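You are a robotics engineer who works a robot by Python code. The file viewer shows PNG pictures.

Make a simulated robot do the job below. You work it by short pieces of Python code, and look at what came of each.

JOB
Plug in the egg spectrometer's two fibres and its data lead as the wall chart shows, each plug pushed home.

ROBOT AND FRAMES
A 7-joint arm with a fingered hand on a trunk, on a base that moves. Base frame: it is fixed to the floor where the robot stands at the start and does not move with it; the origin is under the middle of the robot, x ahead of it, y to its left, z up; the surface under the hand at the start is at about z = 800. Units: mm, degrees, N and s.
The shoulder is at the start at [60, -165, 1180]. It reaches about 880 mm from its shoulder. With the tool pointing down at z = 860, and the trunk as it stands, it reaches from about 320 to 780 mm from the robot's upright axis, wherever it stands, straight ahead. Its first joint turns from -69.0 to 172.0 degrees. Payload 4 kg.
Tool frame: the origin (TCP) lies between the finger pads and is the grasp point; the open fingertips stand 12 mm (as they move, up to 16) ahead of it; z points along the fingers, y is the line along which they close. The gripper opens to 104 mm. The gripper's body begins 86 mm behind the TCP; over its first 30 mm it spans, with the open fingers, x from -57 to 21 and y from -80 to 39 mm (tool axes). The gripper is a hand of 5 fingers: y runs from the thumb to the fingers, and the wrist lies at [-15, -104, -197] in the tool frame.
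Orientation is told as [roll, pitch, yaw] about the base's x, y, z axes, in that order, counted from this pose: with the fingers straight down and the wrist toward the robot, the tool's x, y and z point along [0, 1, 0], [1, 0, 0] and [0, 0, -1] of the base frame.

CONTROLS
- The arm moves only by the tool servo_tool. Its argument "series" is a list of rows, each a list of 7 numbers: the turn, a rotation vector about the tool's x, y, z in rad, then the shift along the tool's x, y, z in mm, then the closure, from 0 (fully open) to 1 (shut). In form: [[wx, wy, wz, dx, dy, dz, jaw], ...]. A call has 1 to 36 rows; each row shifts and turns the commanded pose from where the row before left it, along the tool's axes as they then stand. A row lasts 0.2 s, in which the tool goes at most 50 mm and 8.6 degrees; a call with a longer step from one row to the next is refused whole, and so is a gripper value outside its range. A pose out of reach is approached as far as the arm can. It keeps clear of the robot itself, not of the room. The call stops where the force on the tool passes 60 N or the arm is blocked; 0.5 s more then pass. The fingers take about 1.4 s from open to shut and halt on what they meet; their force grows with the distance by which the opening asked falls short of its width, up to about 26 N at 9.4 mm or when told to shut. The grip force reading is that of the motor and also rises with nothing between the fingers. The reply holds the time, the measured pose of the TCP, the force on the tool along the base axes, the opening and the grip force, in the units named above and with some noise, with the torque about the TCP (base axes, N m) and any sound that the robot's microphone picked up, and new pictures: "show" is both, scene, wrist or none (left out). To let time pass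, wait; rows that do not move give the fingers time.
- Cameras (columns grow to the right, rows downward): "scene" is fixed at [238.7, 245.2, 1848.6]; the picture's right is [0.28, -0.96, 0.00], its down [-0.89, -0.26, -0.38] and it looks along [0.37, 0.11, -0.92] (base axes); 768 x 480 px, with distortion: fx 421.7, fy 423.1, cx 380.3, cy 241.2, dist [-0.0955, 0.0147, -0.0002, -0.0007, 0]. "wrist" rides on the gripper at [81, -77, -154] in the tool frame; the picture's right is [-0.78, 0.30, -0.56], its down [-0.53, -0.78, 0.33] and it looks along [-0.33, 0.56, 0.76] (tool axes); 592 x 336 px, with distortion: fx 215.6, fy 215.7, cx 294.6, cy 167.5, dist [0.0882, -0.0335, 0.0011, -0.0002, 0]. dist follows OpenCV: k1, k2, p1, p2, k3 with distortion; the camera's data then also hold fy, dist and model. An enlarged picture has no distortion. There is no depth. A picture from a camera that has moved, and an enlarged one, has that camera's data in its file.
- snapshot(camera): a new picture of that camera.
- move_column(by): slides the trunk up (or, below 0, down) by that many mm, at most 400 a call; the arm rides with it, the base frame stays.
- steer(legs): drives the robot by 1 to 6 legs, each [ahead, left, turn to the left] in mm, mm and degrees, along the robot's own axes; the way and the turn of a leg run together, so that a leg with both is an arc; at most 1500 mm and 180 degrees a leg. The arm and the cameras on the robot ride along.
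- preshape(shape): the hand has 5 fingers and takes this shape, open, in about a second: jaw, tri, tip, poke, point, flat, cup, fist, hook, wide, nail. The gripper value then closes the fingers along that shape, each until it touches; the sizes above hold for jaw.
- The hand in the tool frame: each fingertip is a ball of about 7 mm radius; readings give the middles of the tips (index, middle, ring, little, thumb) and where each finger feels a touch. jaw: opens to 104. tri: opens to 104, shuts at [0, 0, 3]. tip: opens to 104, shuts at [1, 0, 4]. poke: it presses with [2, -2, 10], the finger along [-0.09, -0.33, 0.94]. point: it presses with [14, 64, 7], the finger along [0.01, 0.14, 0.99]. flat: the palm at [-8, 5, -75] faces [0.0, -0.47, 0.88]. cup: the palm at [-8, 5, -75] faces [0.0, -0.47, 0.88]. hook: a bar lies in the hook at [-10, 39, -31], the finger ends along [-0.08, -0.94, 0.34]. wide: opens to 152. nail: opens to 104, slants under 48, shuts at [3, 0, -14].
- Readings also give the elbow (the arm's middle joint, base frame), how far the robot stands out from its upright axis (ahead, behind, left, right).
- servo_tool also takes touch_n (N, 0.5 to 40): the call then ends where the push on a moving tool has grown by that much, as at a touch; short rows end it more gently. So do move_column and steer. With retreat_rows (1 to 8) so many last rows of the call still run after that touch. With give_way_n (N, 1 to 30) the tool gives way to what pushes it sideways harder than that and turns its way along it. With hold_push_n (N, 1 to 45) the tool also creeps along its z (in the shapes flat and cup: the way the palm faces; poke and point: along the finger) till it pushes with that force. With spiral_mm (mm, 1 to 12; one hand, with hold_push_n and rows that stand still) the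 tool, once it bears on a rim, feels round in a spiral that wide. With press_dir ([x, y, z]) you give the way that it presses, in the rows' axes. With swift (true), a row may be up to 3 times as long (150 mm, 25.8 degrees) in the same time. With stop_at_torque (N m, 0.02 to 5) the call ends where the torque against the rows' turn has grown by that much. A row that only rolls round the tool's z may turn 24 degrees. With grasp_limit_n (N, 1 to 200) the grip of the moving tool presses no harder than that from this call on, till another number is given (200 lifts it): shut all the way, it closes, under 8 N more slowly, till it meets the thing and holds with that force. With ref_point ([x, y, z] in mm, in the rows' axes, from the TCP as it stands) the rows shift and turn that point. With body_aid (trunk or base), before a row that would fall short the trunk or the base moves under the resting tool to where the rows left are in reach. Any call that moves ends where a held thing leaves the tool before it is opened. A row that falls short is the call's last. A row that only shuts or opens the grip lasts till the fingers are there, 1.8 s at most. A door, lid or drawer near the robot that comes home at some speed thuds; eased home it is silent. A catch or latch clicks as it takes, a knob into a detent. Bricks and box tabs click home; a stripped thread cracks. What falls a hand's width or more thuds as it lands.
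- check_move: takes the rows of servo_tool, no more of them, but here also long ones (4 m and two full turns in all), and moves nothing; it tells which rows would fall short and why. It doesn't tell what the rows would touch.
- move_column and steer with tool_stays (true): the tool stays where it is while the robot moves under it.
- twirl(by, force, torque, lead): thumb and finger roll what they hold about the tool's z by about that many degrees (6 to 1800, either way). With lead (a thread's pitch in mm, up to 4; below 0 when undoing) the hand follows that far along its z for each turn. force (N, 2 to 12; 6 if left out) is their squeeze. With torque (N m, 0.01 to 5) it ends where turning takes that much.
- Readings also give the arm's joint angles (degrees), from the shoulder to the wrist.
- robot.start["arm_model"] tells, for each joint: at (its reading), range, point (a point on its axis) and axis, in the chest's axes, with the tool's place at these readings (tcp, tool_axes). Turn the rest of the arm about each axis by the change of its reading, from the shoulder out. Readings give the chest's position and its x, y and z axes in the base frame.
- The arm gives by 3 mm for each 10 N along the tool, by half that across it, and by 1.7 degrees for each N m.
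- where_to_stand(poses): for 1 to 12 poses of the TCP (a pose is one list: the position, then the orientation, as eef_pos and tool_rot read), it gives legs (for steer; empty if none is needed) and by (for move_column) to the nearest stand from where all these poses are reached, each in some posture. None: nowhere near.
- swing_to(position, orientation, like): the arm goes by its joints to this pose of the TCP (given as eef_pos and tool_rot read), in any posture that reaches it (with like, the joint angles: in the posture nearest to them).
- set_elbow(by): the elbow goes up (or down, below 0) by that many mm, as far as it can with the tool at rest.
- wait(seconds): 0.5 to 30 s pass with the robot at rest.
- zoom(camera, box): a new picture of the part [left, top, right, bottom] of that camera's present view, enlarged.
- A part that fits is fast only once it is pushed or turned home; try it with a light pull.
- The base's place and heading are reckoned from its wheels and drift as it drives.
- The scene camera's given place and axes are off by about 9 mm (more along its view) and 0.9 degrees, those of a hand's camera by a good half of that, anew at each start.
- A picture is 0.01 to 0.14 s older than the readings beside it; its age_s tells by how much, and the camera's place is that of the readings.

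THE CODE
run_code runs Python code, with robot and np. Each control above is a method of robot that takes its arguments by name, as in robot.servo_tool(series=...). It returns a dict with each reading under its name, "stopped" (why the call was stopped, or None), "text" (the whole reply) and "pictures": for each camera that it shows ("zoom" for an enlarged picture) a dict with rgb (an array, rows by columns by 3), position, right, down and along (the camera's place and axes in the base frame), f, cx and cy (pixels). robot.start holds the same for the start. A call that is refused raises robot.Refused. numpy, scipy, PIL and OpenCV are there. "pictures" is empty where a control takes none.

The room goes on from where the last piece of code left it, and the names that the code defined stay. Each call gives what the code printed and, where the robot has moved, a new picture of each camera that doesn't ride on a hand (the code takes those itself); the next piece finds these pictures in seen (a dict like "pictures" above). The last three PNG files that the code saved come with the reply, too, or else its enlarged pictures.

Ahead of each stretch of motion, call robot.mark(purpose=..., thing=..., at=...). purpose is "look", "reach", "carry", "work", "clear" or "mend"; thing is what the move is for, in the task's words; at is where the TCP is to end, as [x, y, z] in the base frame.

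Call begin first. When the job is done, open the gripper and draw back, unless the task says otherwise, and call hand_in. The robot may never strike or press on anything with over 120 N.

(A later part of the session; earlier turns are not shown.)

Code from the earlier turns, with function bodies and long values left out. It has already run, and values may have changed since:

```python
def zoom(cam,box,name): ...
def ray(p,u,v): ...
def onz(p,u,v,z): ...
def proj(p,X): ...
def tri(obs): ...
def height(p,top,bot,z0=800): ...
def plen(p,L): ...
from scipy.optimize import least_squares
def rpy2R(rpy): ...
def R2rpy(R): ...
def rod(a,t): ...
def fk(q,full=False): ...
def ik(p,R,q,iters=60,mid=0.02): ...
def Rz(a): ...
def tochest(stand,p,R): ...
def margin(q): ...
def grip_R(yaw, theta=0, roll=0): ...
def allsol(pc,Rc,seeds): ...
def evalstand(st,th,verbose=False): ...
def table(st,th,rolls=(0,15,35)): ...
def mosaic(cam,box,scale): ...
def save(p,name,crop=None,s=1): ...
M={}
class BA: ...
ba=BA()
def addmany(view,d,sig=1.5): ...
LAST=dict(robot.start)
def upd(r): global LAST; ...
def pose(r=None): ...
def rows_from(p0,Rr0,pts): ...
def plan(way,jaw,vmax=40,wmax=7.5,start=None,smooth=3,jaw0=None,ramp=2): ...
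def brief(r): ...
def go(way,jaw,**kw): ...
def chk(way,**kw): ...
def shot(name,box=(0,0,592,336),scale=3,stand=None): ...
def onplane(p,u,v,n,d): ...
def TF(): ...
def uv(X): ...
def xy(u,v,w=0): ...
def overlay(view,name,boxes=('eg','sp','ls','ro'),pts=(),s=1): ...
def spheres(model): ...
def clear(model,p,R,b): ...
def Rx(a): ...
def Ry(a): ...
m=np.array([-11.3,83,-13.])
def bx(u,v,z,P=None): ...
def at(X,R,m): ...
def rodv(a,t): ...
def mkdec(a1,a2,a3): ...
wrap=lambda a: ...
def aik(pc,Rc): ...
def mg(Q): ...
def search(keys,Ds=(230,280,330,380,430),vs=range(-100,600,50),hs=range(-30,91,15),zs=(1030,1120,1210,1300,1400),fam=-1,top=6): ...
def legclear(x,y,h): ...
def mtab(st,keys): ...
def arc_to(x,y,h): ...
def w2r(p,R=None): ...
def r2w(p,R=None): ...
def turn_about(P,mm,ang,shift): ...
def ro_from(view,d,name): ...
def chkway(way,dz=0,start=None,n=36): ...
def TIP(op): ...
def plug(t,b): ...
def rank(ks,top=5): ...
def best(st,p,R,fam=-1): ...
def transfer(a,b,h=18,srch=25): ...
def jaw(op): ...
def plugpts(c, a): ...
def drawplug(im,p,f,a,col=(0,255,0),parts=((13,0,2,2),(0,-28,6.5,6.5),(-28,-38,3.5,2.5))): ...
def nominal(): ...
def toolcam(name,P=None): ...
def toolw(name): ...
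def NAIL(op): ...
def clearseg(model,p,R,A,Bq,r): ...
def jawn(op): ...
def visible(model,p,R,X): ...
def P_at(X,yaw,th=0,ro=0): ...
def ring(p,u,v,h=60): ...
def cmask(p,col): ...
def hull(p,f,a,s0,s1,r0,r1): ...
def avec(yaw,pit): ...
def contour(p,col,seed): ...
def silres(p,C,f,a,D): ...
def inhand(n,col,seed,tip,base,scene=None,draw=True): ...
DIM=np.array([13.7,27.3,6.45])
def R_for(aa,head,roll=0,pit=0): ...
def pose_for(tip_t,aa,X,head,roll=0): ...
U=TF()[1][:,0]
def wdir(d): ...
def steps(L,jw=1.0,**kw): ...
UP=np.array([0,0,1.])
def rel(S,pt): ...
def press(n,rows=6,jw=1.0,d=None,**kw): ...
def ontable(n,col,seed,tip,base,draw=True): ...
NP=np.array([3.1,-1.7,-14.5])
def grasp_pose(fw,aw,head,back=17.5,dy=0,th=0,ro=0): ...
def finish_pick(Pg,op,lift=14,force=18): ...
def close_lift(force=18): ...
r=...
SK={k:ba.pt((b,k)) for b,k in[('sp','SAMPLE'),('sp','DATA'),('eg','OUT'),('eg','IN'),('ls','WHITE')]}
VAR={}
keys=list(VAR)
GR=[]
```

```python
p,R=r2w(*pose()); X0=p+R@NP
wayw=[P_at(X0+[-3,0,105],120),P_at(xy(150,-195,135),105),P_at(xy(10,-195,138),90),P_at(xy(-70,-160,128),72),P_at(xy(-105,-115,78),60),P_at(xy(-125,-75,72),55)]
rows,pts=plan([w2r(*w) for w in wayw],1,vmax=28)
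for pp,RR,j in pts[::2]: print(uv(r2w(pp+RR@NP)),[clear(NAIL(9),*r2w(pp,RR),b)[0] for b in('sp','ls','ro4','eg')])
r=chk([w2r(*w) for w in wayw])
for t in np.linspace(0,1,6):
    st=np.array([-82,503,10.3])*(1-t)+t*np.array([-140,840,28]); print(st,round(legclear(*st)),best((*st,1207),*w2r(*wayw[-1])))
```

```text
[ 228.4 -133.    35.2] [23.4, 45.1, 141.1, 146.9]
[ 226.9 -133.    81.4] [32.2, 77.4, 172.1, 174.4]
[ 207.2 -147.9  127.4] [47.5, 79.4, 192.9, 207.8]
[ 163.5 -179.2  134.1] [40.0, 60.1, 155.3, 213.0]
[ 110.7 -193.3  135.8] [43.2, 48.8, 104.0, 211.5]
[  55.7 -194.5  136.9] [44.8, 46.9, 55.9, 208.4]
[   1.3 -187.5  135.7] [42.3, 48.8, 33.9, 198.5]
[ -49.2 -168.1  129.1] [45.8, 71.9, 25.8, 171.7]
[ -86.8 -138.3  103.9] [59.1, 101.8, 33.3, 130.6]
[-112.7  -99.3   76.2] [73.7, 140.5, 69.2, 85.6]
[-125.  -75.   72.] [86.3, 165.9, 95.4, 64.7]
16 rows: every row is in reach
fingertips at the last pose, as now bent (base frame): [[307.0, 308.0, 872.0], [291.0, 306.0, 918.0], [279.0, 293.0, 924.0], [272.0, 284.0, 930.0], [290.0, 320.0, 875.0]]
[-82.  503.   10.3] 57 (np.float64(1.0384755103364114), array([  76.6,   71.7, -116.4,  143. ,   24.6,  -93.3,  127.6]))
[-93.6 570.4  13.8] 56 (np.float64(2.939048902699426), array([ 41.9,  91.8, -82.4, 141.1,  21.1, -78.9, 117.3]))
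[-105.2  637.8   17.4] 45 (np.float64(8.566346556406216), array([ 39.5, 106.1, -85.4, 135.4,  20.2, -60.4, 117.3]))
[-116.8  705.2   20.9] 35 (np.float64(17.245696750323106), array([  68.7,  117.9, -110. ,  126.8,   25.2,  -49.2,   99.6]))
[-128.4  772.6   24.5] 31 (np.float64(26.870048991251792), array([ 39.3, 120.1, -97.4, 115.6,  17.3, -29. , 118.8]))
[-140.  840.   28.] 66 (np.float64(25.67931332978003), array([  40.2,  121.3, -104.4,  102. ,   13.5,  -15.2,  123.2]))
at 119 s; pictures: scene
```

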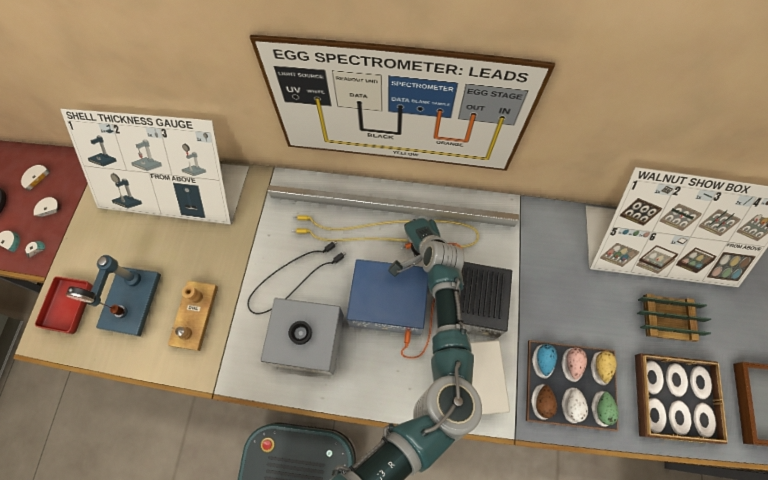

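```python
r=upd(robot.move_column(by=65)); brief(r)
p,R=r2w(*pose()); X0=p+R@NP
wayw=[P_at(X0+[-3,0,40],118),P_at(xy(150,-195,135),105),P_at(xy(10,-195,138),90),P_at(xy(-60,-165,130),75)]
r=chk([w2r(*w) for w in wayw])
for st in [(-82,503,10.3),(-120,580,14),(-155,660,18),(-150,750,23),(-140,840,28)]: print(st,round(legclear(*st)),best((*st,1272),*w2r(*wayw[-1])))
if 'every row' in r['text'] and not LAST['stopped']:
    go([w2r(*w) for w in wayw],1.0,vmax=26)
M['s32']=mosaic('scene',[280,200,520,400],3); save(M['s32'],'s32')
```

```text
stop: None | pos [660.5, 313.0, 875.6] rot [-0.3, -5.1, 34.7] F [0.6, -0.8, -0.7] T [0.02, -0.01, 0.01] open 5.7 grip 18.1 q [61.7, 45.8, -74.2, 52.7, 98.1, -35.4, -31.3] chest [-80.3, 502.7, 1271.3]
   > touch: [[3.1, 4.9, -12.2], -, -, -, [2.3, -6.8, -13.2]]
11 rows: every row is in reach
fingertips at the last pose, as now bent (base frame): [[385.0, 234.0, 932.0], [372.0, 226.0, 978.0], [364.0, 211.0, 984.0], [360.0, 199.0, 990.0], [365.0, 240.0, 934.0]]
(-82, 503, 10.3) 57 (-9, None)
(-120, 580, 14) 79 (np.float64(27.939729745879163), array([ 52.8,  97. , -86.4, 116.1,  33.8, -42.4,  80.9]))
(-155, 660, 18) 85 (np.float64(42.92124600248725), array([ 36.4, 102.2, -75.9, 101.1,  45.8, -25.4,  71.2]))
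(-150, 750, 23) 54 (np.float64(39.138166928406235), array([ 42.3, 107.9, -91.4,  86.7,  84.3,  -9.4,  33.3]))
(-140, 840, 28) 66 (np.float64(27.347233033392243), array([  79.5,  112.8, -119.7,   66. ,  132.4,  -21.5,  -28.1]))
stop: None | pos [376.1, 234.7, 916.8] rot [0.4, 0.0, -14.8] F [0.3, -0.1, -0.4] T [-0.02, 0.02, 0.01] open 6.0 grip 18.3 q [52.6, 88.6, -85.0, 128.0, 26.5, -58.3, 89.6] chest [-83.0, 501.9, 1271.6]
   > touch: [[3.2, 4.5, -11.9], -, -, -, [2.0, -7.1, -13.8]]
   > joints allow a turn about the tool's z of: [100.0, -40.0]
   rows 16 err [ 0.   1.5 -0.1] [ 0.4 -0.1  0.1]
at 125 s; pictures: scene, s32.png
```

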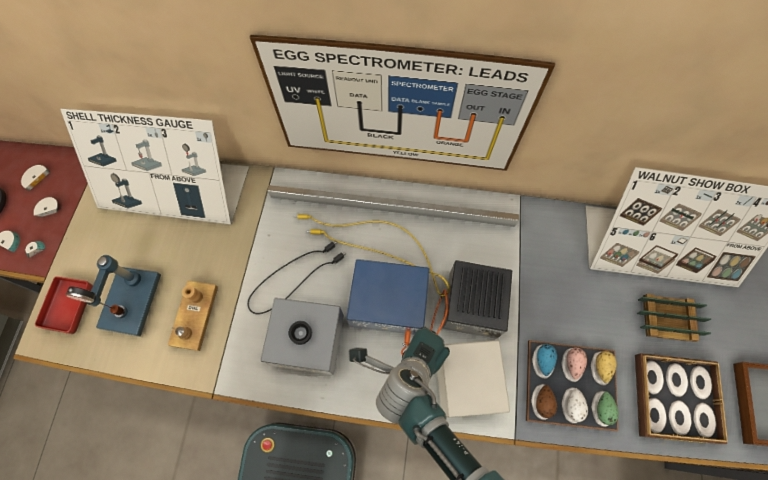

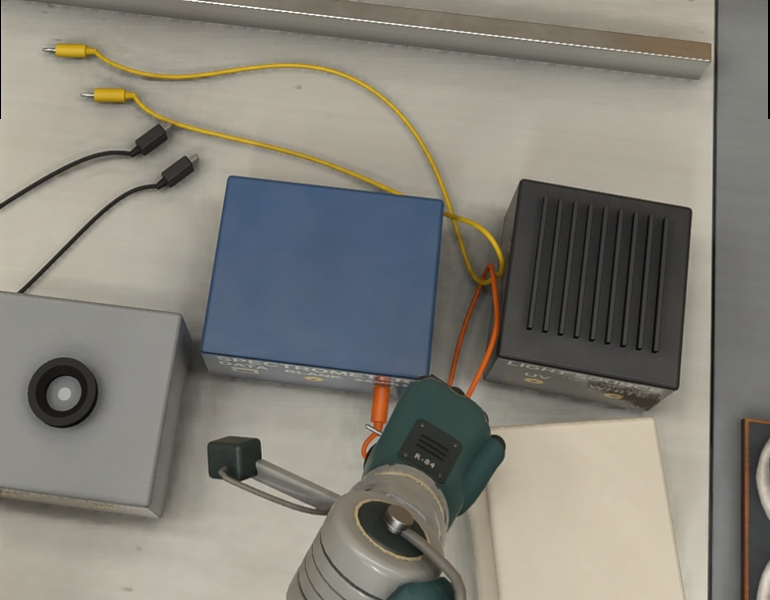

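```python
def follow(q,seq):
    out=[]
    for st,P in seq:
        Q=aik(*tochest(st,*P))
        if not len(Q): out.append(None); continue
        cost=np.linalg.norm((Q-q)*[1,1,1,1,.5,1,.5],axis=1)+0.6*np.abs(Q[:,2]+85)+3*np.maximum(0,15-mg(Q)); q=Q[cost.argmin()]; out.append(q)
    return out
sts=[np.array(a)*(1-t)+t*np.array(b) for a,b in[((-82,503,10.3),(-155,660,18)),((-155,660,18),(-140,840,28))] for t in np.linspace(0,1,5)]
for P in[pose(),w2r(*P_at(xy(-100,-115,85),50))]:
    for st,q in list(zip(sts,follow(np.array(LAST['joint angles']),[((*s,1272),P) for s in sts])))[::3]: print(st,q)
    print()
```

```text
[-82.  503.   10.3] [ 25.5  88.  -58.1 127.8  26.1 -58.4  89.1]
[-136.8  620.8   16.1] [ 61.9 100.2 -95.5 109.1  40.3 -35.4  72.6]
[-151.2  705.    20.5] [ 45.4 105.8 -88.2  94.9  57.4 -17.6  58.6]
[-140.  840.   28.] [  8.8 105.8 -89.8  66.   52.9  23.2  84.6]

[-82.  503.   10.3] [ 48.7  73.6 -90.8 131.3  19.7 -87.2 122.3]
[-136.8  620.8   16.1] [ 37.8  92.7 -80.7 119.   24.4 -60.8 115. ]
[-151.2  705.    20.5] [ 24.  102.6 -76.5 108.6  24.6 -41.  119. ]
[-140.  840.   28.] [  26.8  108.5 -100.1   87.4   -2.5  -13.1  152. ]
at 125 s; pictures: none, as the robot has not moved
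```

```python
wayw=[P_at(xy(-95,-125,92),58),P_at(xy(-125,-80,74),42)]
r=chk([w2r(*w) for w in wayw]); print([clear(NAIL(9),*wayw[-1],b) for b in('sp','eg','ro4')])
if 'every row' not in r['text']:
    wayw=[P_at(xy(-100,-115,85),50)]; r=chk([w2r(*w) for w in wayw])
if 'every row' in r['text']:
    go([w2r(*w) for w in wayw],1.0,vmax=26)
    l1=arc_to(-155,660,18); keep=LAST['robot x, y, heading']; LAST['robot x, y, heading']=[-155,660,18]; l2=arc_to(-142,835,27); LAST['robot x, y, heading']=keep
    r=upd(robot.steer(legs=[l1,l2],tool_stays=True)); brief(r); print(r['robot x, y, heading'])
    shot('w33',(0,0,440,336),3)
```

```text
7 rows: every row is in reach
fingertips at the last pose, as now bent (base frame): [[305.0, 302.0, 876.0], [289.0, 302.0, 922.0], [274.0, 293.0, 928.0], [264.0, 286.0, 934.0], [290.0, 317.0, 879.0]]
[(92.8, 0), (61.2, 4), (95.2, 2)]
stop: None | pos [296.3, 306.8, 863.0] rot [-0.5, -0.1, -47.8] F [0.1, 0.5, -1.2] T [0.0, 0.04, 0.03] open 6.0 grip 18.2 q [48.0, 66.2, -92.7, 133.7, 21.3, -100.0, 133.7] chest [-82.6, 502.7, 1268.1]
   > touch: [[2.8, 5.3, -12.4], -, -, -, [3.9, -7.3, -14.5]]
   > joints allow a turn about the tool's z of: [40.0, -90.0]
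   rows 7 err [0.1 0.2 2.1] [-0.4  0.3  0.1]
stop: None | pos [295.3, 306.5, 862.7] rot [-0.4, 0.2, -47.9] F [0.5, 0.7, -0.3] T [-0.01, 0.01, 0.02] open 5.9 grip 17.9 q [41.5, 111.2, -106.9, 98.3, 19.1, -26.7, 130.3] chest [-145.1, 833.9, 1268.9]
   > touch: [[3.5, 5.2, -11.8], -, -, -, [4.2, -7.1, -14.0]]
[-147.3, 841.1, 27.2]
at 135 s; pictures: scene, w33.png
```

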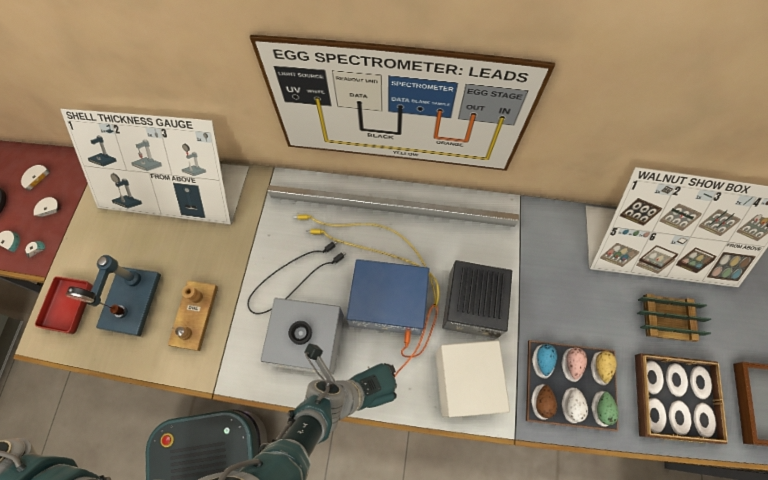

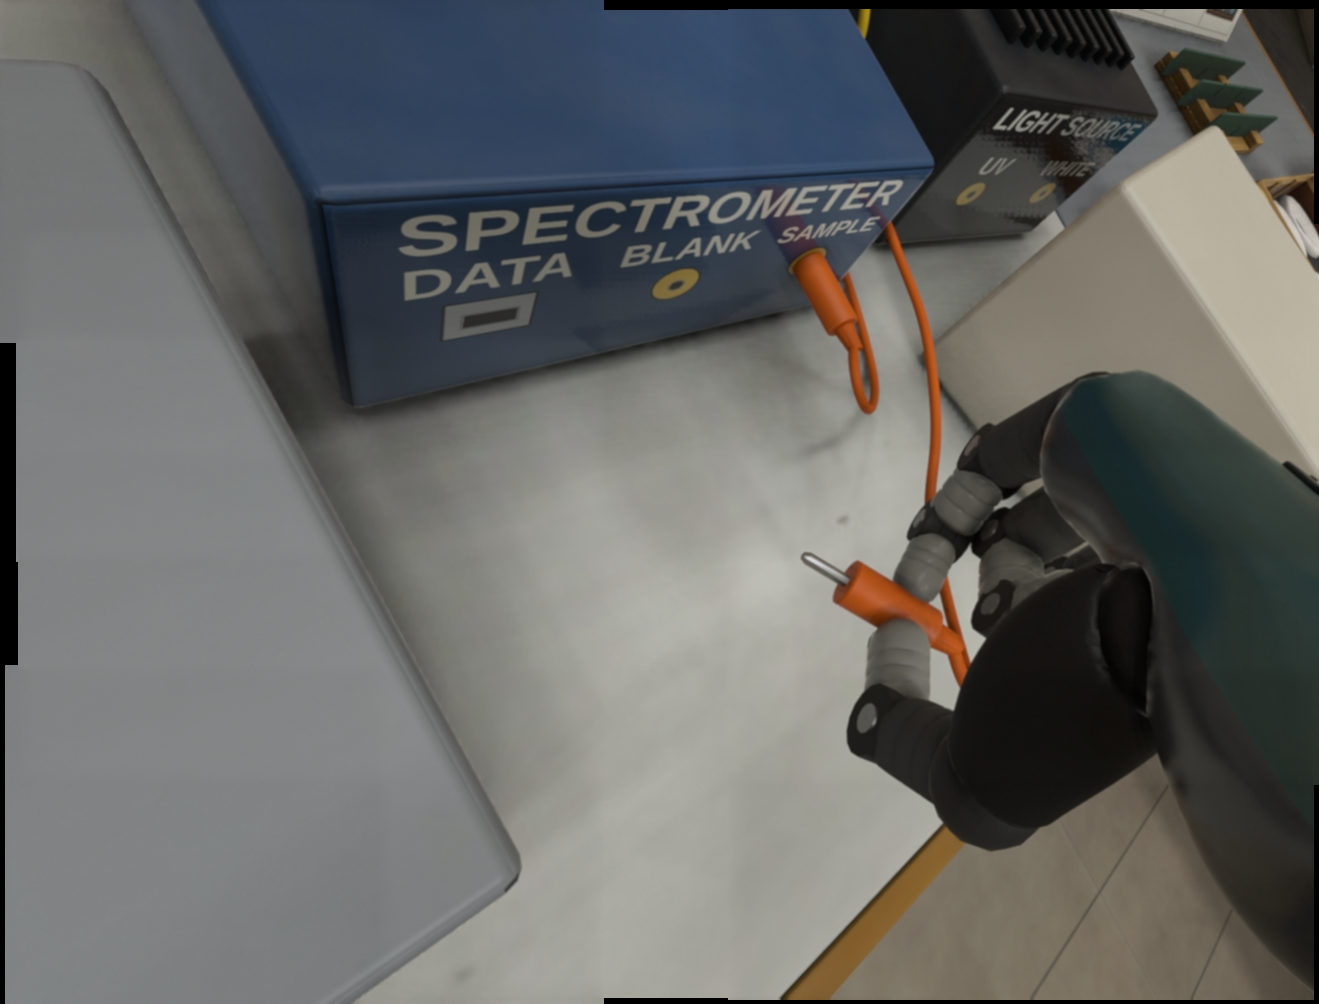

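```python
ba.view('w33',M['w33'],stand=3); ba.prior['st3']=(np.zeros(3),np.array([30,30,2.]))
for b,k,q,h in(('sp','BLANK',(676,284),35),('ls','UV',(971,194),22),('ls','WHITE',(1043,193),18)):
    rr=ring(M['w33'],*q,h); print(k,rr); ba.add('w33',(b,k),rr[0],rr[1],0.8 if k!='WHITE' else 1.5)
ba.add('w33',('sp','DATA'),490,316,1)
addmany('w33',{'sp tFL':(317,194),'sp tFR':(936,162),'sp bFL':(353,408),'eg tFR':(524,879),'eg tBR':(92,62),'ls tFL':(1001,88),'ls tFR':(1159,113),'ro4 tBL':(1121,185),'ro4 tBR':(1216,124),'ro4 bBL':(921,357)},3)
ba.solve(); ba.show(('st','zt','wrist','sock','pose_sp','pose_eg','dim')); STAND=3
shot('w33d',(130,80,230,136),6)
tc=ba.camd('w33'); pD=dict(M['w33d']); pD.update({k:tc[k] for k in('position','right','down','along')})
wayw=[P_at(xy(-172,-20,70),40),P_at(xy(-195,62,62),36,0,5)]
UE=Rz(ba.P['pose_eg'][2])[:,0]; OU=ba.pt(('eg','OUT'))
rest=[P_at(OU-56*UE,9,0,22),P_at(OU-18*UE,9,0,22)]
rows,pts=plan([w2r(*w) for w in wayw+rest],1,vmax=24); print([clear(NAIL(9),*r2w(pp,RR),'eg')[0] for pp,RR,j in pts])
r=chk([w2r(*w) for w in wayw+rest])
if 'every row' in r['text']:
    go([w2r(*w) for w in wayw],1.0,vmax=22)
    shot('w34',(40,80,400,300),4); ba.view('w34',M['w34'],stand=3)
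    M['s34']=mosaic('scene',[280,200,520,440],3); ba.view('s34',M['s34']); save(M['s34'],'s34')
```

```text
BLANK (675.1562080383301, 283.41014862060547, (22.61644744873047, 49.391387939453125))
UV (970.0219841003418, 193.4057102203369, (12.181014060974121, 32.868717193603516))
WHITE (1042.1231307983398, 192.43055725097656, (8.991874694824219, 29.37842559814453))
rms 0.72 n 236
  res ('w0', ('ro', 'bFR')) [-9.3 -0.8]
wrist [ 0.29 -0.09 -0.97  0.03 -0.74  0.41] +- [0.61 0.59 0.72 0.1  0.09 0.12]
zt [801.68] +- [0.73]
pose_eg [345.01 494.49   8.96] +- [0.8  0.75 0.19]
dim_eg [156.26 147.5   86.89] +- [0.46 0.43 0.65]
pose_sp [493.07 328.64   9.15] +- [0.64 0.86 0.19]
dim_sp [177.44 147.6   87.07] +- [0.47 0.39 0.67]
dim_ls [138.22 147.7   96.22] +- [0.66 0.83 0.91]
dim_ro [128.   148.12 120.85] +- [0.36 0.4  0.68]
sock_OUT [40.98 37.76] +- [0.78 1.78]
sock_IN [-38.87  37.7 ] +- [0.68 1.45]
sock_UV [31.56 38.15] +- [0.57 0.84]
sock_WHITE [-32.75  37.85] +- [0.59 1.1 ]
sock_DATA [56.57 38.46] +- [0.29 0.7 ]
sock_BLANK [ 0.1  38.23] +- [0.29 0.65]
sock_SAMPLE [-56.17  38.22] +- [0.29 0.73]
sock_RDATA [-0.24 35.52] +- [1.24 6.06]
st1 [-0.86 -0.87  0.09] +- [0.56 0.7  0.14]
st2 [-1.85 -4.81 -0.1 ] +- [0.78 0.92 0.16]
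st3 [-1.54 -3.84 -0.15] +- [0.95 1.08 0.17]
[57.1, 52.0, 50.8, 53.2, 52.3, 43.7, 38.3, 38.7, 38.4, 36.6, 33.0, 21.2, 5.9, -1.9]
11 rows: every row is in reach
fingertips at the last pose, as now bent (base frame): [[252.0, 515.0, 834.0], [241.0, 507.0, 880.0], [224.0, 504.0, 887.0], [212.0, 501.0, 893.0], [248.0, 534.0, 843.0]]
stop: None | pos [203.3, 435.9, 848.3] rot [-0.1, 5.0, -53.7] F [-0.2, 0.1, 0.4] T [-0.01, 0.02, -0.02] open 5.6 grip 18.0 q [47.1, 113.3, -115.7, 124.5, 12.4, -48.8, 143.0] chest [-145.4, 833.7, 1268.8]
   > touch: [[2.1, 4.1, -11.0], -, -, -, [2.9, -7.3, -13.9]]
   > joints allow a turn about the tool's z of: [80.0, -360.0]
   rows 10 err [ 0.6  0.  -0.8] [-0.1  0.1  0.2]
at 138 s; pictures: scene, w33d.png, w34.png, s34.png
```

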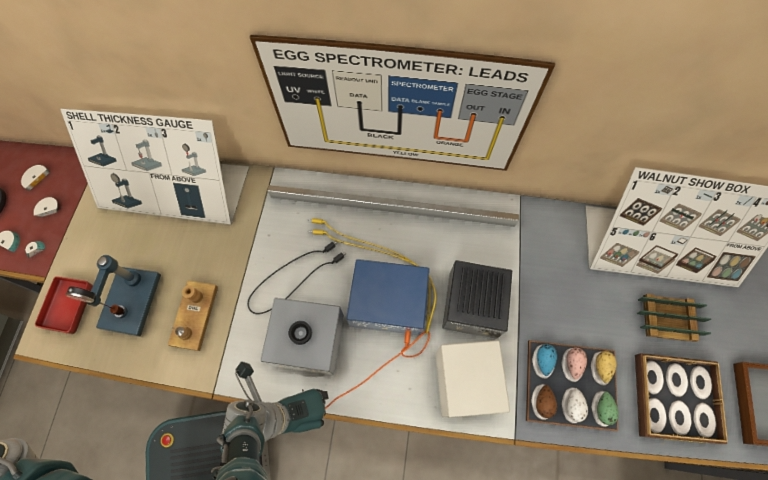

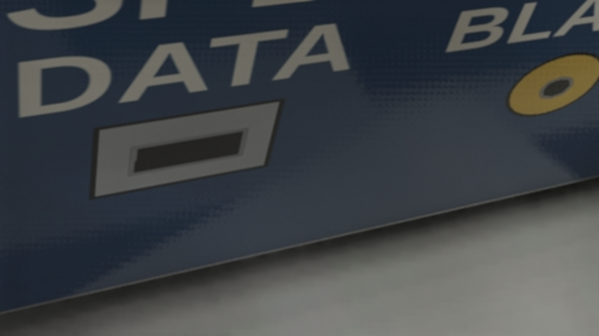

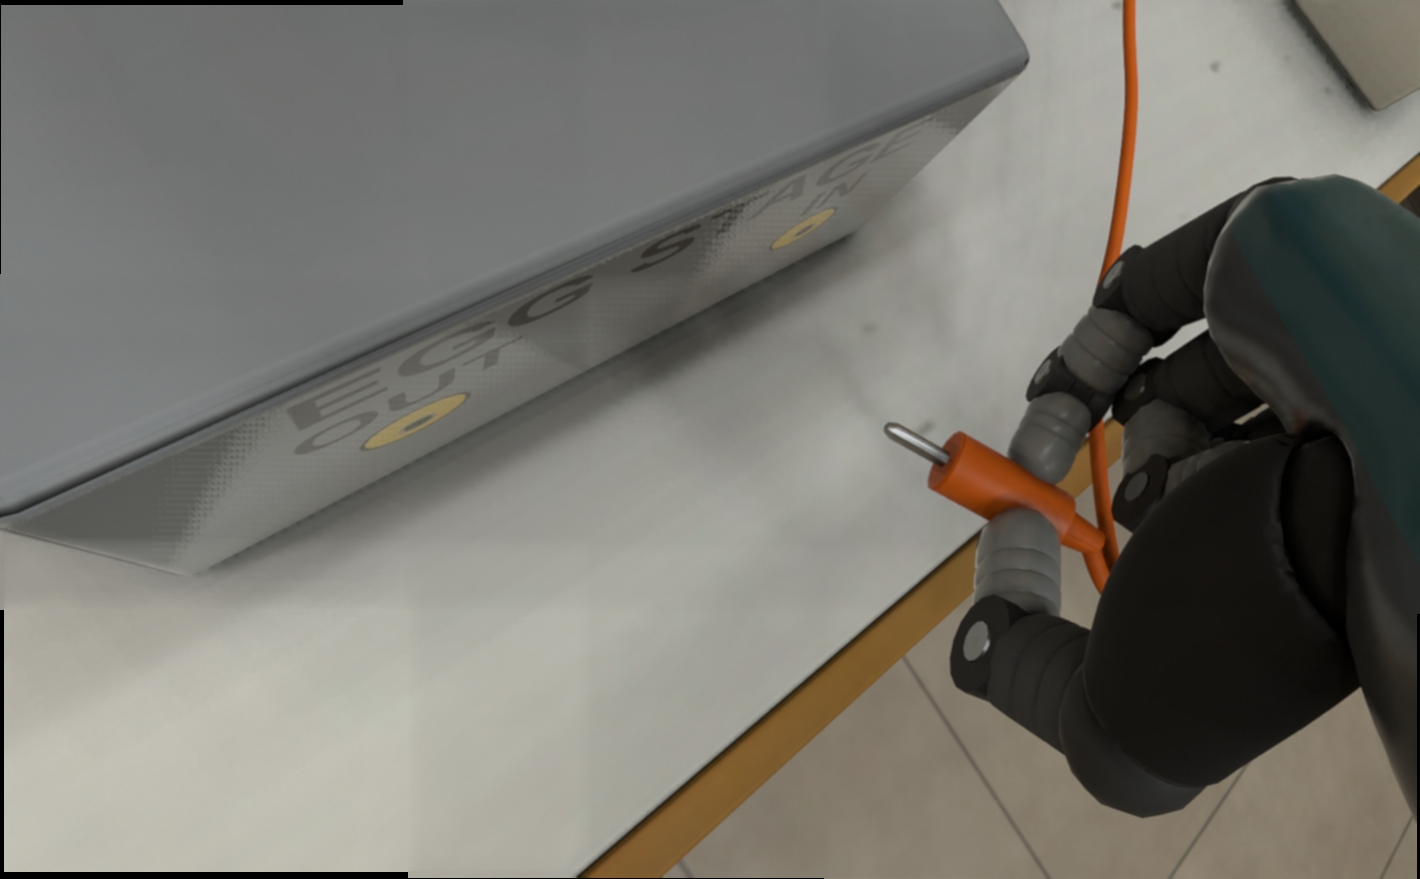

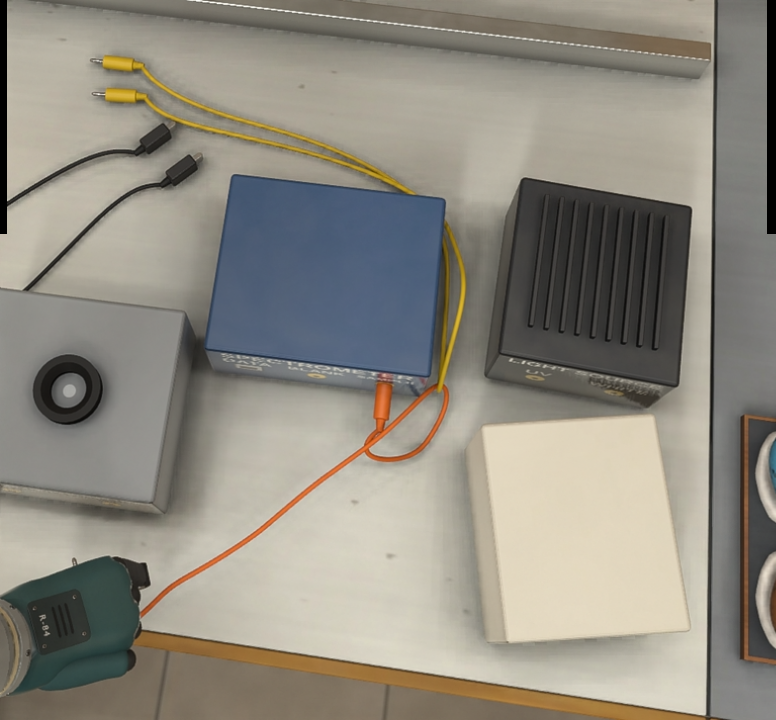

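```python
for k,q,h in(('OUT',(415,421),70),('IN',(803,230),45)):
    rr=ring(M['w34'],*q,h); print(k,rr); ba.add('w34',('eg',k),rr[0],rr[1],0.8)
addmany('w34',{'eg tFR':(1033,58),'eg bFR':(858,235),'eg bFL':(190,577),'ro4 bFL':(1377,112)},3)
ba.add('w34','m6',868,328,2); ba.add('w34','m5',926,426,3)
ba.extra.append(lambda P,c:[(P['sock_'+k][1]-P['sock_BLANK'][1])/0.3 for k in('OUT','IN','SAMPLE','WHITE','UV','DATA')])
ba.solve(); ba.show(('st3','sock','pose_eg','dim_eg','v_w34'))
shot('w35',(230,130,400,280),6); ba.view('w35',M['w35'],stand=3); ba.P['v_w35']=ba.P['v_w34'].copy()
M['s35']=mosaic('scene',[250,350,378,430],6); ba.view('s35',M['s35']); save(M['s35'],'s35')
```

```text
OUT (414.9631576538086, 420.9410858154297, (17.533933639526367, 111.68876647949219))
IN (801.1301460266113, 228.9472770690918, (10.962234497070312, 69.91226196289062))
rms 0.75 n 244
  res ('w0', ('ro', 'bFR')) [-9.3 -0.8]
pose_eg [344.7  494.7    8.98] +- [0.77 0.73 0.18]
dim_eg [156.51 147.69  86.99] +- [0.41 0.41 0.56]
sock_OUT [40.36 38.62] +- [0.3  0.56]
sock_IN [-40.18  38.87] +- [0.35 0.54]
sock_UV [31.59 38.62] +- [0.54 0.55]
sock_WHITE [-32.62  38.6 ] +- [0.55 0.57]
sock_DATA [56.53 38.7 ] +- [0.29 0.54]
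sock_BLANK [ 0.12 38.65] +- [0.28 0.5 ]
sock_SAMPLE [-56.13  38.61] +- [0.28 0.55]
sock_RDATA [-0.2  35.62] +- [1.24 6.05]
st3 [-1.24 -3.86 -0.25] +- [0.92 1.04 0.14]
v_w34 [ 0.3   0.01 -0.26  0.01 -0.01 -0.01] +- [0.37 0.34 0.38 0.1  0.1  0.09]
at 138 s; pictures: w35.png, s35.png
```

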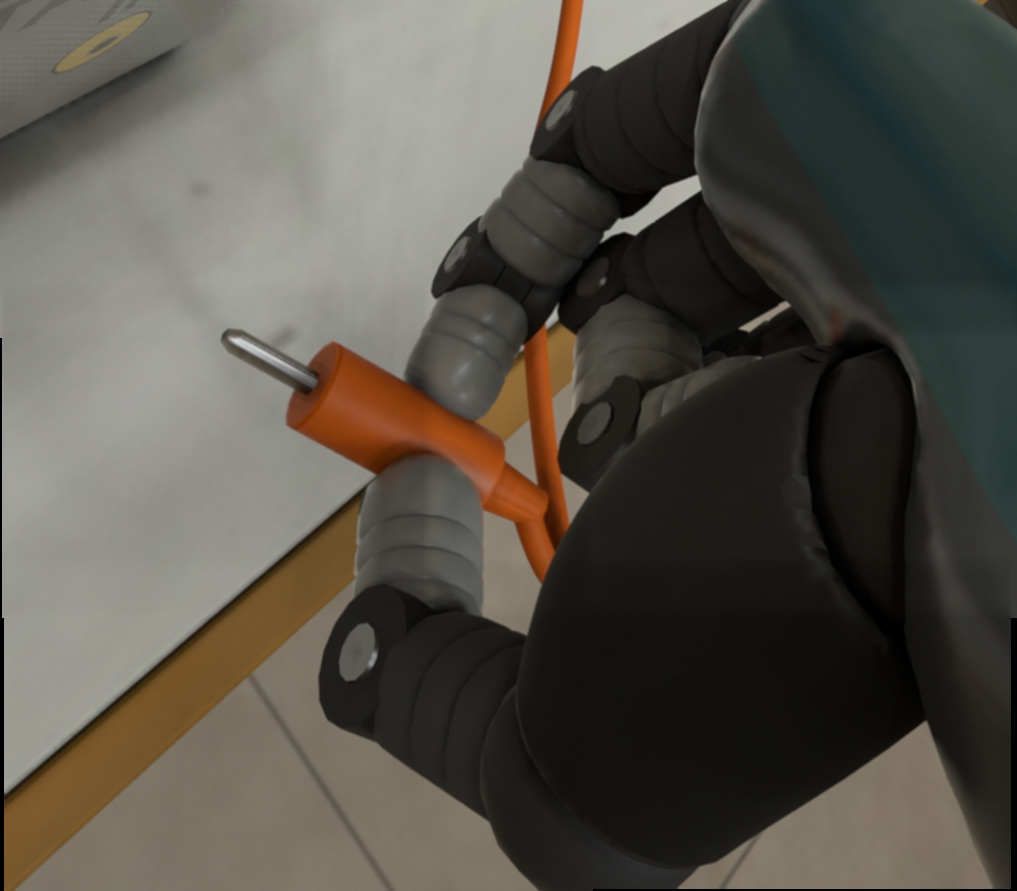

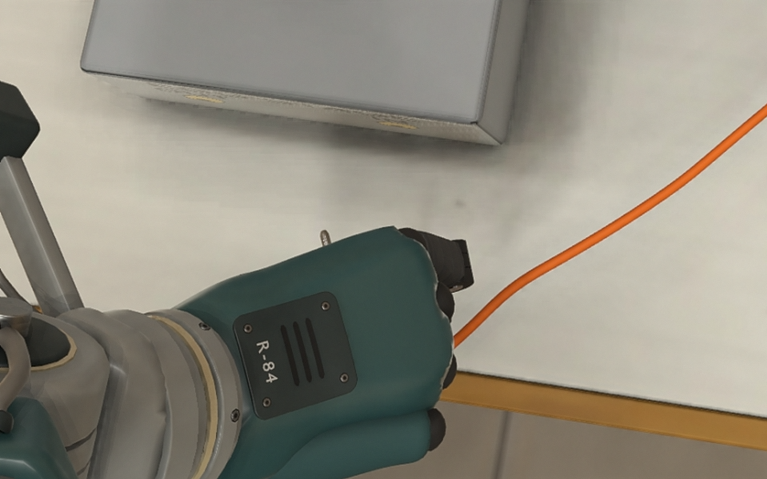

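```python
ba.obs=[o for o in ba.obs if not(o[0]=='w34' and o[1]==('eg','IN'))]
ba.add('w34',('eg','IN'),803,229.5,1.0); ba.add('s35',('eg','OUT'),205,99,1.5); ba.add('s35',('eg','IN'),396,124,1.5); ba.solve(); ba.P['v_w35']=ba.P['v_w34'].copy(); ba.show(('sock_OUT','sock_IN'))
f,aa=inhand('w35','o',(380,420),(222,334),(312,385),scene=('s35',(323,229)))
tip=f+aa*DIM[0]; EY=ba.P['pose_eg'][2]; UE=Rz(EY)[:,0]; OU=ba.pt(('eg','OUT'))
for ro in(5,10,15,20):
    seat=pose_for(f,aa,OU+2*UE,EY,ro); print(ro,clear(NAIL(9),*seat,'eg')); chk([w2r(*pose_for(tip,aa,OU-28*UE+[0,-8,8],EY+4,ro)),w2r(*pose_for(tip,aa,OU-20*UE,EY,ro)),w2r(*seat)])
```

```text
rms 0.76 n 246
  res ('w0', ('ro', 'bFR')) [-9.3 -0.8]
sock_OUT [40.34 38.63] +- [0.29 0.57]
sock_IN [-40.1   38.95] +- [0.37 0.55]
front [23.16 -2.76 -9.09] yaw,pitch(+ = nose down) [1.79 8.21] tip [36.71 -2.33 -7.13] pinch behind front 20.2 res [-0.59 -0.33 -0.68 -0.87 -0.59 -2.47  4.63  0.24  0.64] costs [123, 123, 123]
5 (8.1, 0)
7 rows: every row is in reach
fingertips at the last pose, as now bent (base frame): [[250.0, 511.0, 842.0], [231.0, 515.0, 885.0], [213.0, 514.0, 889.0], [200.0, 513.0, 893.0], [245.0, 532.0, 844.0]]
10 (7.8, 0)
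7 rows: every row is in reach
fingertips at the last pose, as now bent (base frame): [[251.0, 511.0, 841.0], [232.0, 511.0, 885.0], [214.0, 510.0, 888.0], [201.0, 508.0, 893.0], [245.0, 531.0, 845.0]]
15 (7.8, 0)
7 rows: every row is in reach
fingertips at the last pose, as now bent (base frame): [[250.0, 511.0, 840.0], [232.0, 508.0, 884.0], [214.0, 506.0, 888.0], [202.0, 504.0, 892.0], [245.0, 531.0, 846.0]]
20 (7.6, 0)
8 rows: every row is in reach
fingertips at the last pose, as now bent (base frame): [[250.0, 511.0, 839.0], [233.0, 504.0, 882.0], [215.0, 502.0, 886.0], [202.0, 499.0, 891.0], [245.0, 530.0, 846.0]]
at 138 s; pictures: scene, ih.png
```

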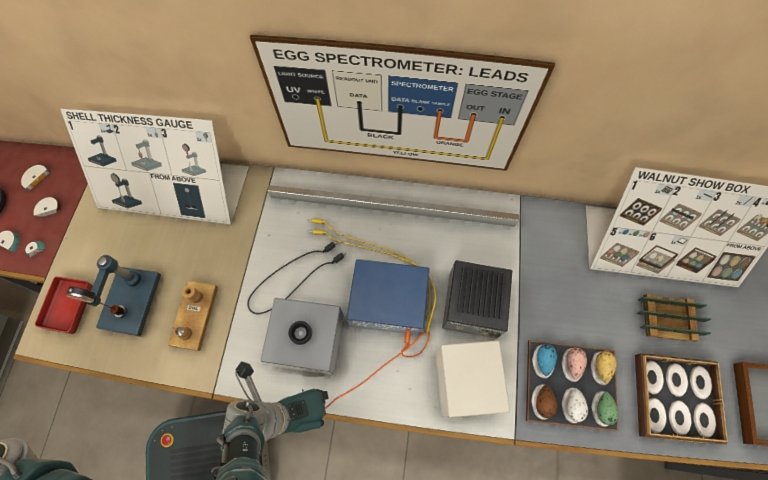

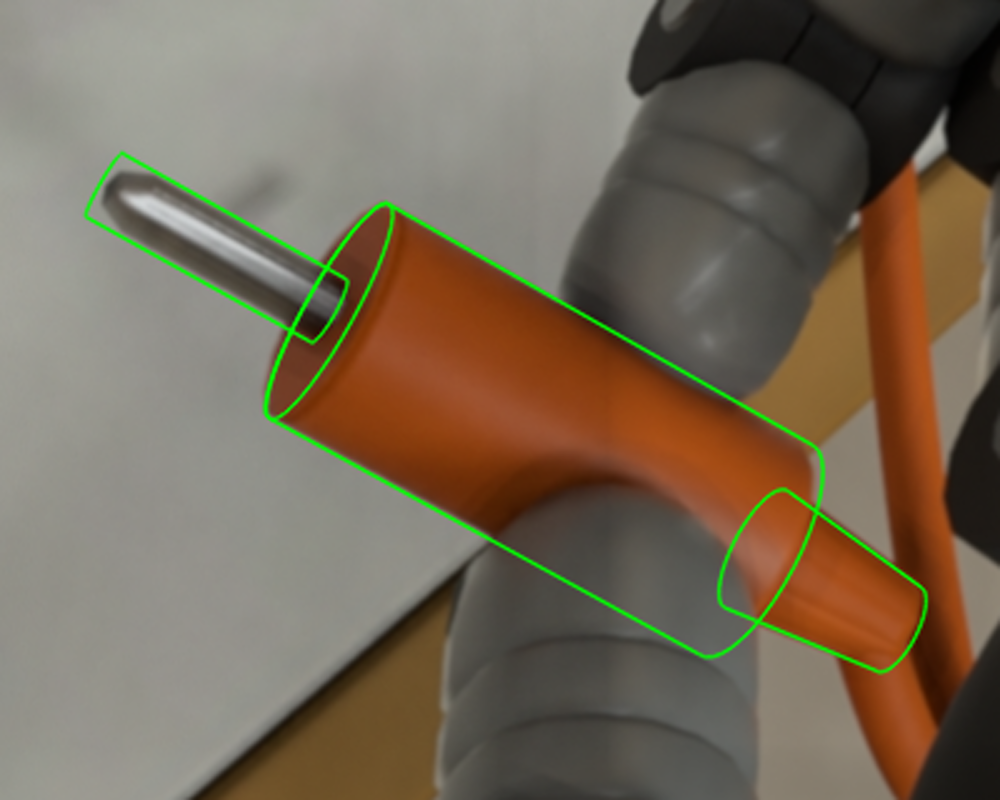

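```python
RO_=10
aa=avec(1.5,7); f=tip-aa*DIM[0]
go([w2r(*pose_for(tip,aa,OU-30*UE+[0,-10,8],EY+4,RO_)),w2r(*pose_for(tip,aa,OU-20*UE,EY,RO_))],1.0,vmax=20)
shot('w36',(230,130,400,280),6); ba.view('w36',M['w36'],stand=3)
M['s36']=mosaic('scene',[230,330,358,410],6); ba.view('s36',M['s36']); save(M['s36'],'s36')
M['s37']=mosaic('scene',[280,200,520,440],3); ba.view('s37',M['s37']); save(M['s37'],'s37')
```

```text
stop: None | pos [211.3, 516.0, 828.0] rot [7.2, 9.8, -79.2] F [-0.5, 0.3, 0.2] T [-0.04, 0.0, 0.02] open 5.6 grip 18.4 q [54.7, 101.8, -118.5, 128.8, 24.6, -64.1, 168.6] chest [-145.1, 834.0, 1268.8]
   > touch: [[2.0, 4.3, -10.6], -, -, -, [3.0, -7.2, -13.4]]
   > joints allow a turn about the tool's z of: [40.0, -90.0]
   rows 7 err [ 0.2 -0.2 -0.3] [-0.   0.1  0.1]
at 140 s; pictures: scene, w36.png, s36.png, s37.png
```

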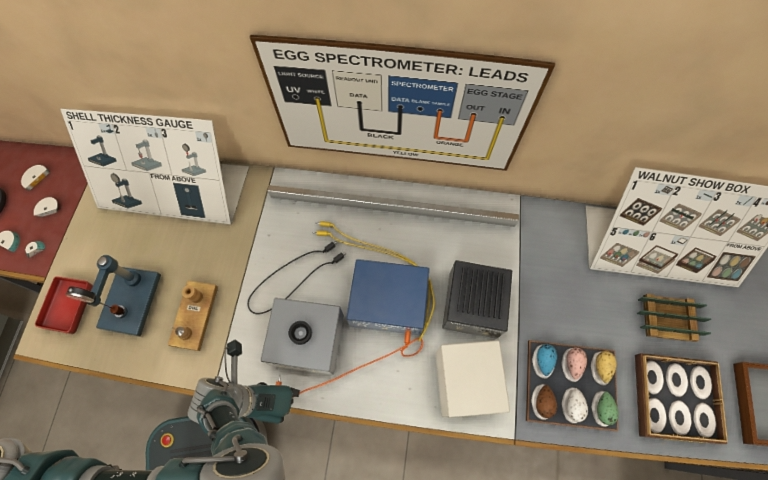

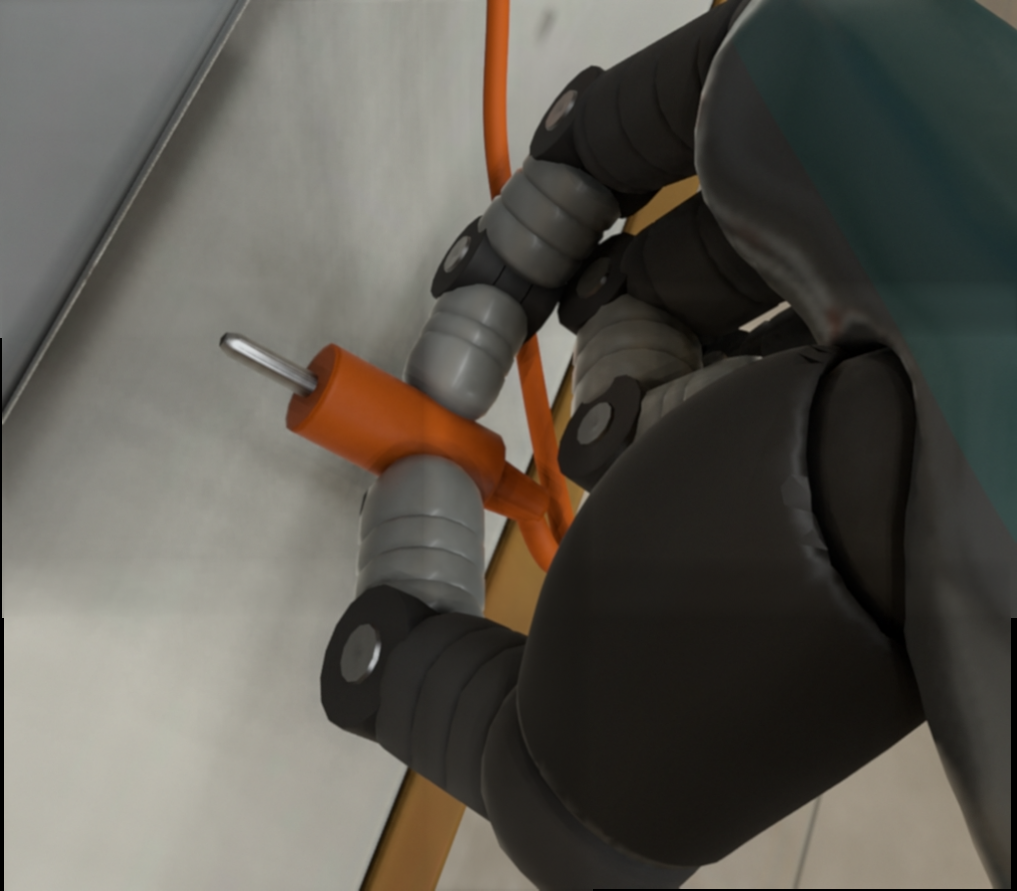

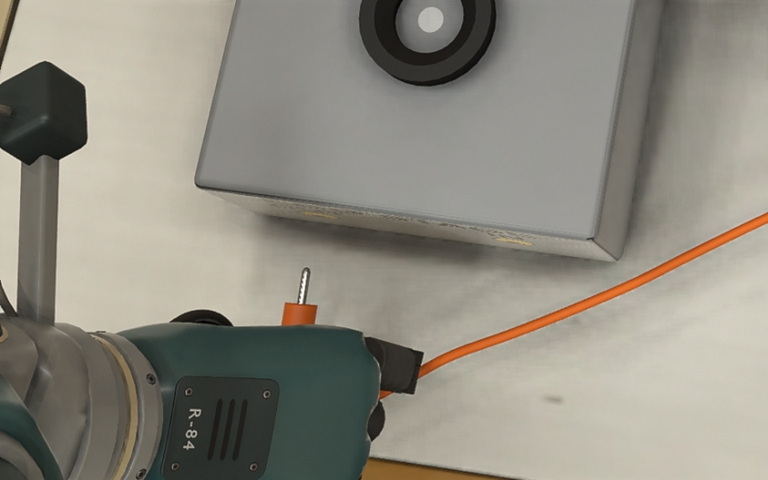

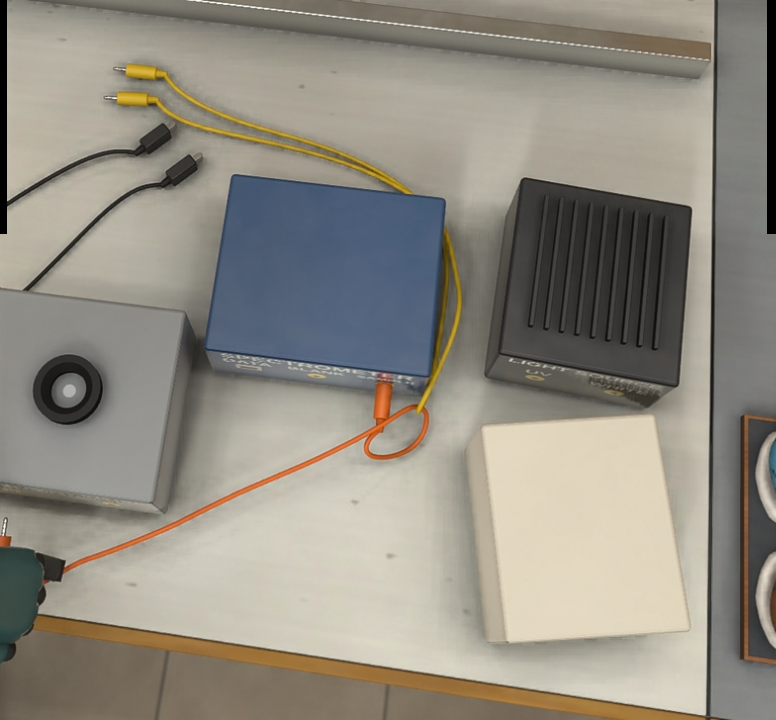

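```python
def inhand(n,col,seed,tip,base,scene=None,draw=True,zp=3.0):
    tc=toolcam(n); C=contour(tc,col,seed); mid=np.array([3.0,-1.9,-15+zp])
    def rf(x,fs):
        f=x[:3]; aa=avec(x[3],x[4]); t=(mid-f)@aa; e=f+aa*t-mid; s=silres(tc,C,f,aa,DIM)
        r=[0.35*np.sign(s)*fs*np.sqrt(np.log1p((s/fs)**2)),(proj(tc,f+aa*DIM[0])-tip)/1.2,(proj(tc,f)-base)/1.5,e/0.7]
        if scene:
            pw,Rw=toolw(n); r.append((proj(ba.camd(scene[0]),pw+Rw@(f+aa*DIM[0]))-scene[1])/1.2)
        return np.concatenate(r)
    x=np.array([21,-1.5,-12,0,0.])
    for fs in(10,4,1.5): o=least_squares(rf,x,args=(fs,)); x=o.x
    f=x[:3]; aa=avec(x[3],x[4])
    with np.printoptions(precision=2): print('front',f,'yaw,pitch(+ = nose down)',x[3:],'tip',f+aa*DIM[0],'pinch behind front',((f-mid)@aa).round(1),'res',rf(x,1.5)[len(C):])
    if draw:
        im=tc['rgb'].copy(); drawplug(im,tc,f,aa,parts=((DIM[0],0,1.6,1.6),(0,-0.01,DIM[2],DIM[2]),(0,-DIM[1],DIM[2],DIM[2]),(-DIM[1],-DIM[1]-9.5,3.6,2.6)))
        u,v=seed; save(im,'ih',crop=(max(0,u-200),max(0,v-160),u+200,v+160),s=2.5)
    return f,aa
rr=ring(M['s36'],319,214,28); print(rr); print(proj(ba.camd('s36'),OU))
f,aa=inhand('w36','o',(380,420),(221,338),(311,386),scene=('s36',(307,267)))
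tip=f+aa*DIM[0]; QE=Rz(EY)
pw,Rw=toolw('w36'); print('by picture pose',QE.T@(pw+Rw@tip-OU),'axis',QE.T@Rw@aa*57.3); pw,Rw=r2w(*pose()); print('by reading',QE.T@(pw+Rw@tip-OU))
sc=ba.camd('s36'); print('scene only',QE.T@(onz(sc,307,267,OU[2])-OU),QE.T@(onz(sc,300.5,303.5,OU[2])-OU))
save(M['s36'],'c36',crop=(230,180,400,330),s=4)
```

```text
(319.47656440734863, 214.58087539672852, (4.534268379211426, 39.602508544921875))
[318.9 213. ]
front [22.69 -2.63 -8.25] yaw,pitch(+ = nose down) [0.08 6.58] tip [36.3  -2.61 -6.68] pinch behind front 20.0 res [ 0.43 -0.08 -0.04  0.09 -0.24 -1.08  2.09  1.02 -0.8 ]
by picture pose [-20.6  -0.2  -0.3] axis [57.3  1.5  0.5]
by reading [-20.1   0.2  -0.8]
scene only [-21.1   0.1   0. ] [-35.   -0.5   0. ]
at 140 s; pictures: ih.png, c36.png
```

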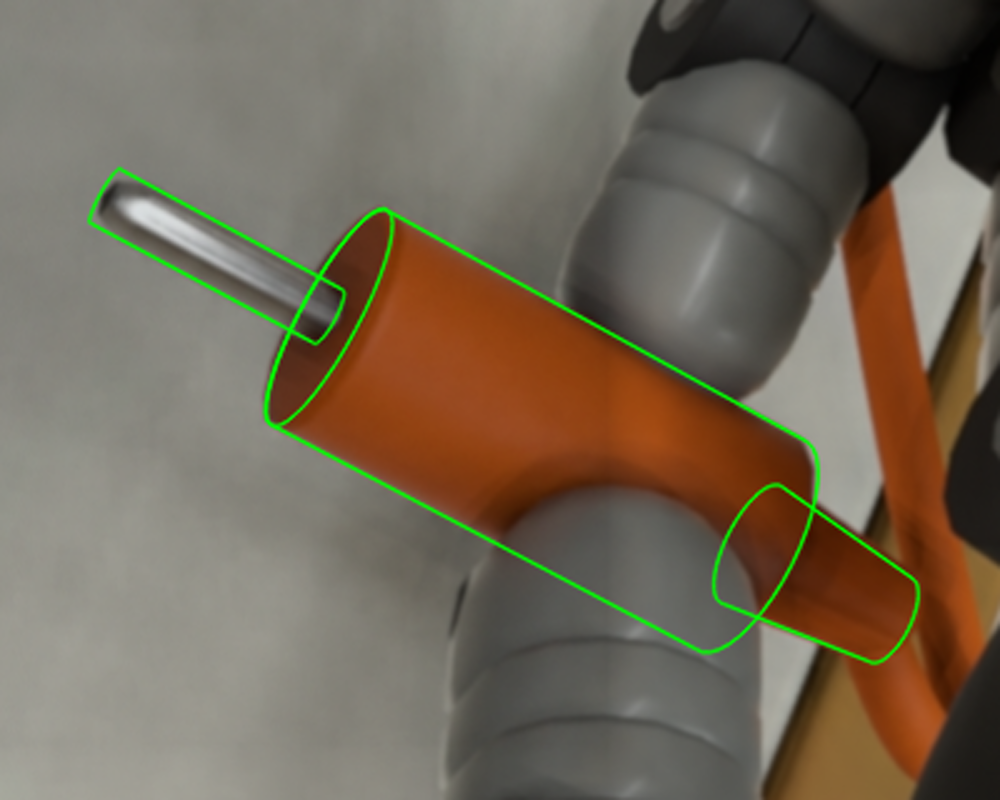

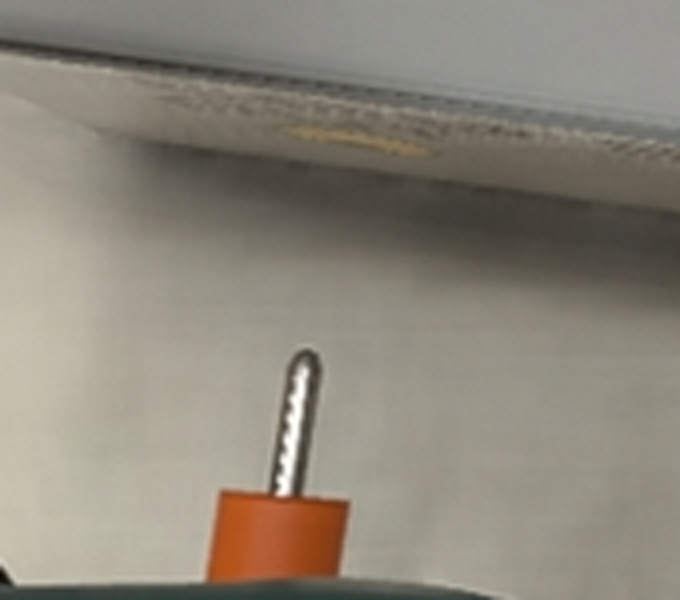

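```python
def relE(S,pt,Q): pw,Rw=r2w(*pose()); return Q.T@(pw+Rw@pt-S)
robot.mark(purpose='work',thing='orange fibre',at=[float(v) for v in w2r(pose_for(f,aa,OU,EY,RO_)[0])])
r=steps([5*UE+0.5*UP,6*UE,5*UE]+[1.5*UE]*9,touch_n=3.5); e=relE(OU,tip,QE); print('tip',e)
shot('w38',(230,130,400,280),6)
tc=toolcam('w38'); im=tc['rgb'].copy(); drawplug(im,tc,f,aa,parts=((DIM[0],0,1.6,1.6),(0,-DIM[1],DIM[2],DIM[2]),(-DIM[1],-DIM[1]-9.5,3.6,2.6))); save(im,'w38')
M['s38']=mosaic('scene',[230,330,358,410],6); save(M['s38'],'s38')
```

```text
stop: stopped in row 12: the force on the tool changed by as much as was asked; the commanded pose now lies on the row's line, as far along as the tool got | pos [236.3, 520.7, 829.3] rot [7.3, 9.7, -79.0] F [0.4, -1.1, -0.5] T [-0.03, -0.02, -0.06] open 5.9 grip 17.5 q [55.8, 100.3, -115.2, 126.4, 29.2, -64.7, 165.1] chest [-144.9, 834.0, 1268.8]
   > touch: [[2.6, 4.6, -11.2], -, -, -, [1.5, -7.2, -12.9]]
   > joints allow a turn about the tool's z of: [30.0, -90.0]
   > stopped in row 12: the force on the tool changed by as much as was asked; the commanded pose now lies on the row's line, as far along as the tool got
tip [5.3 1.  0.6]
at 143 s; pictures: scene, w38.png, s38.png
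```

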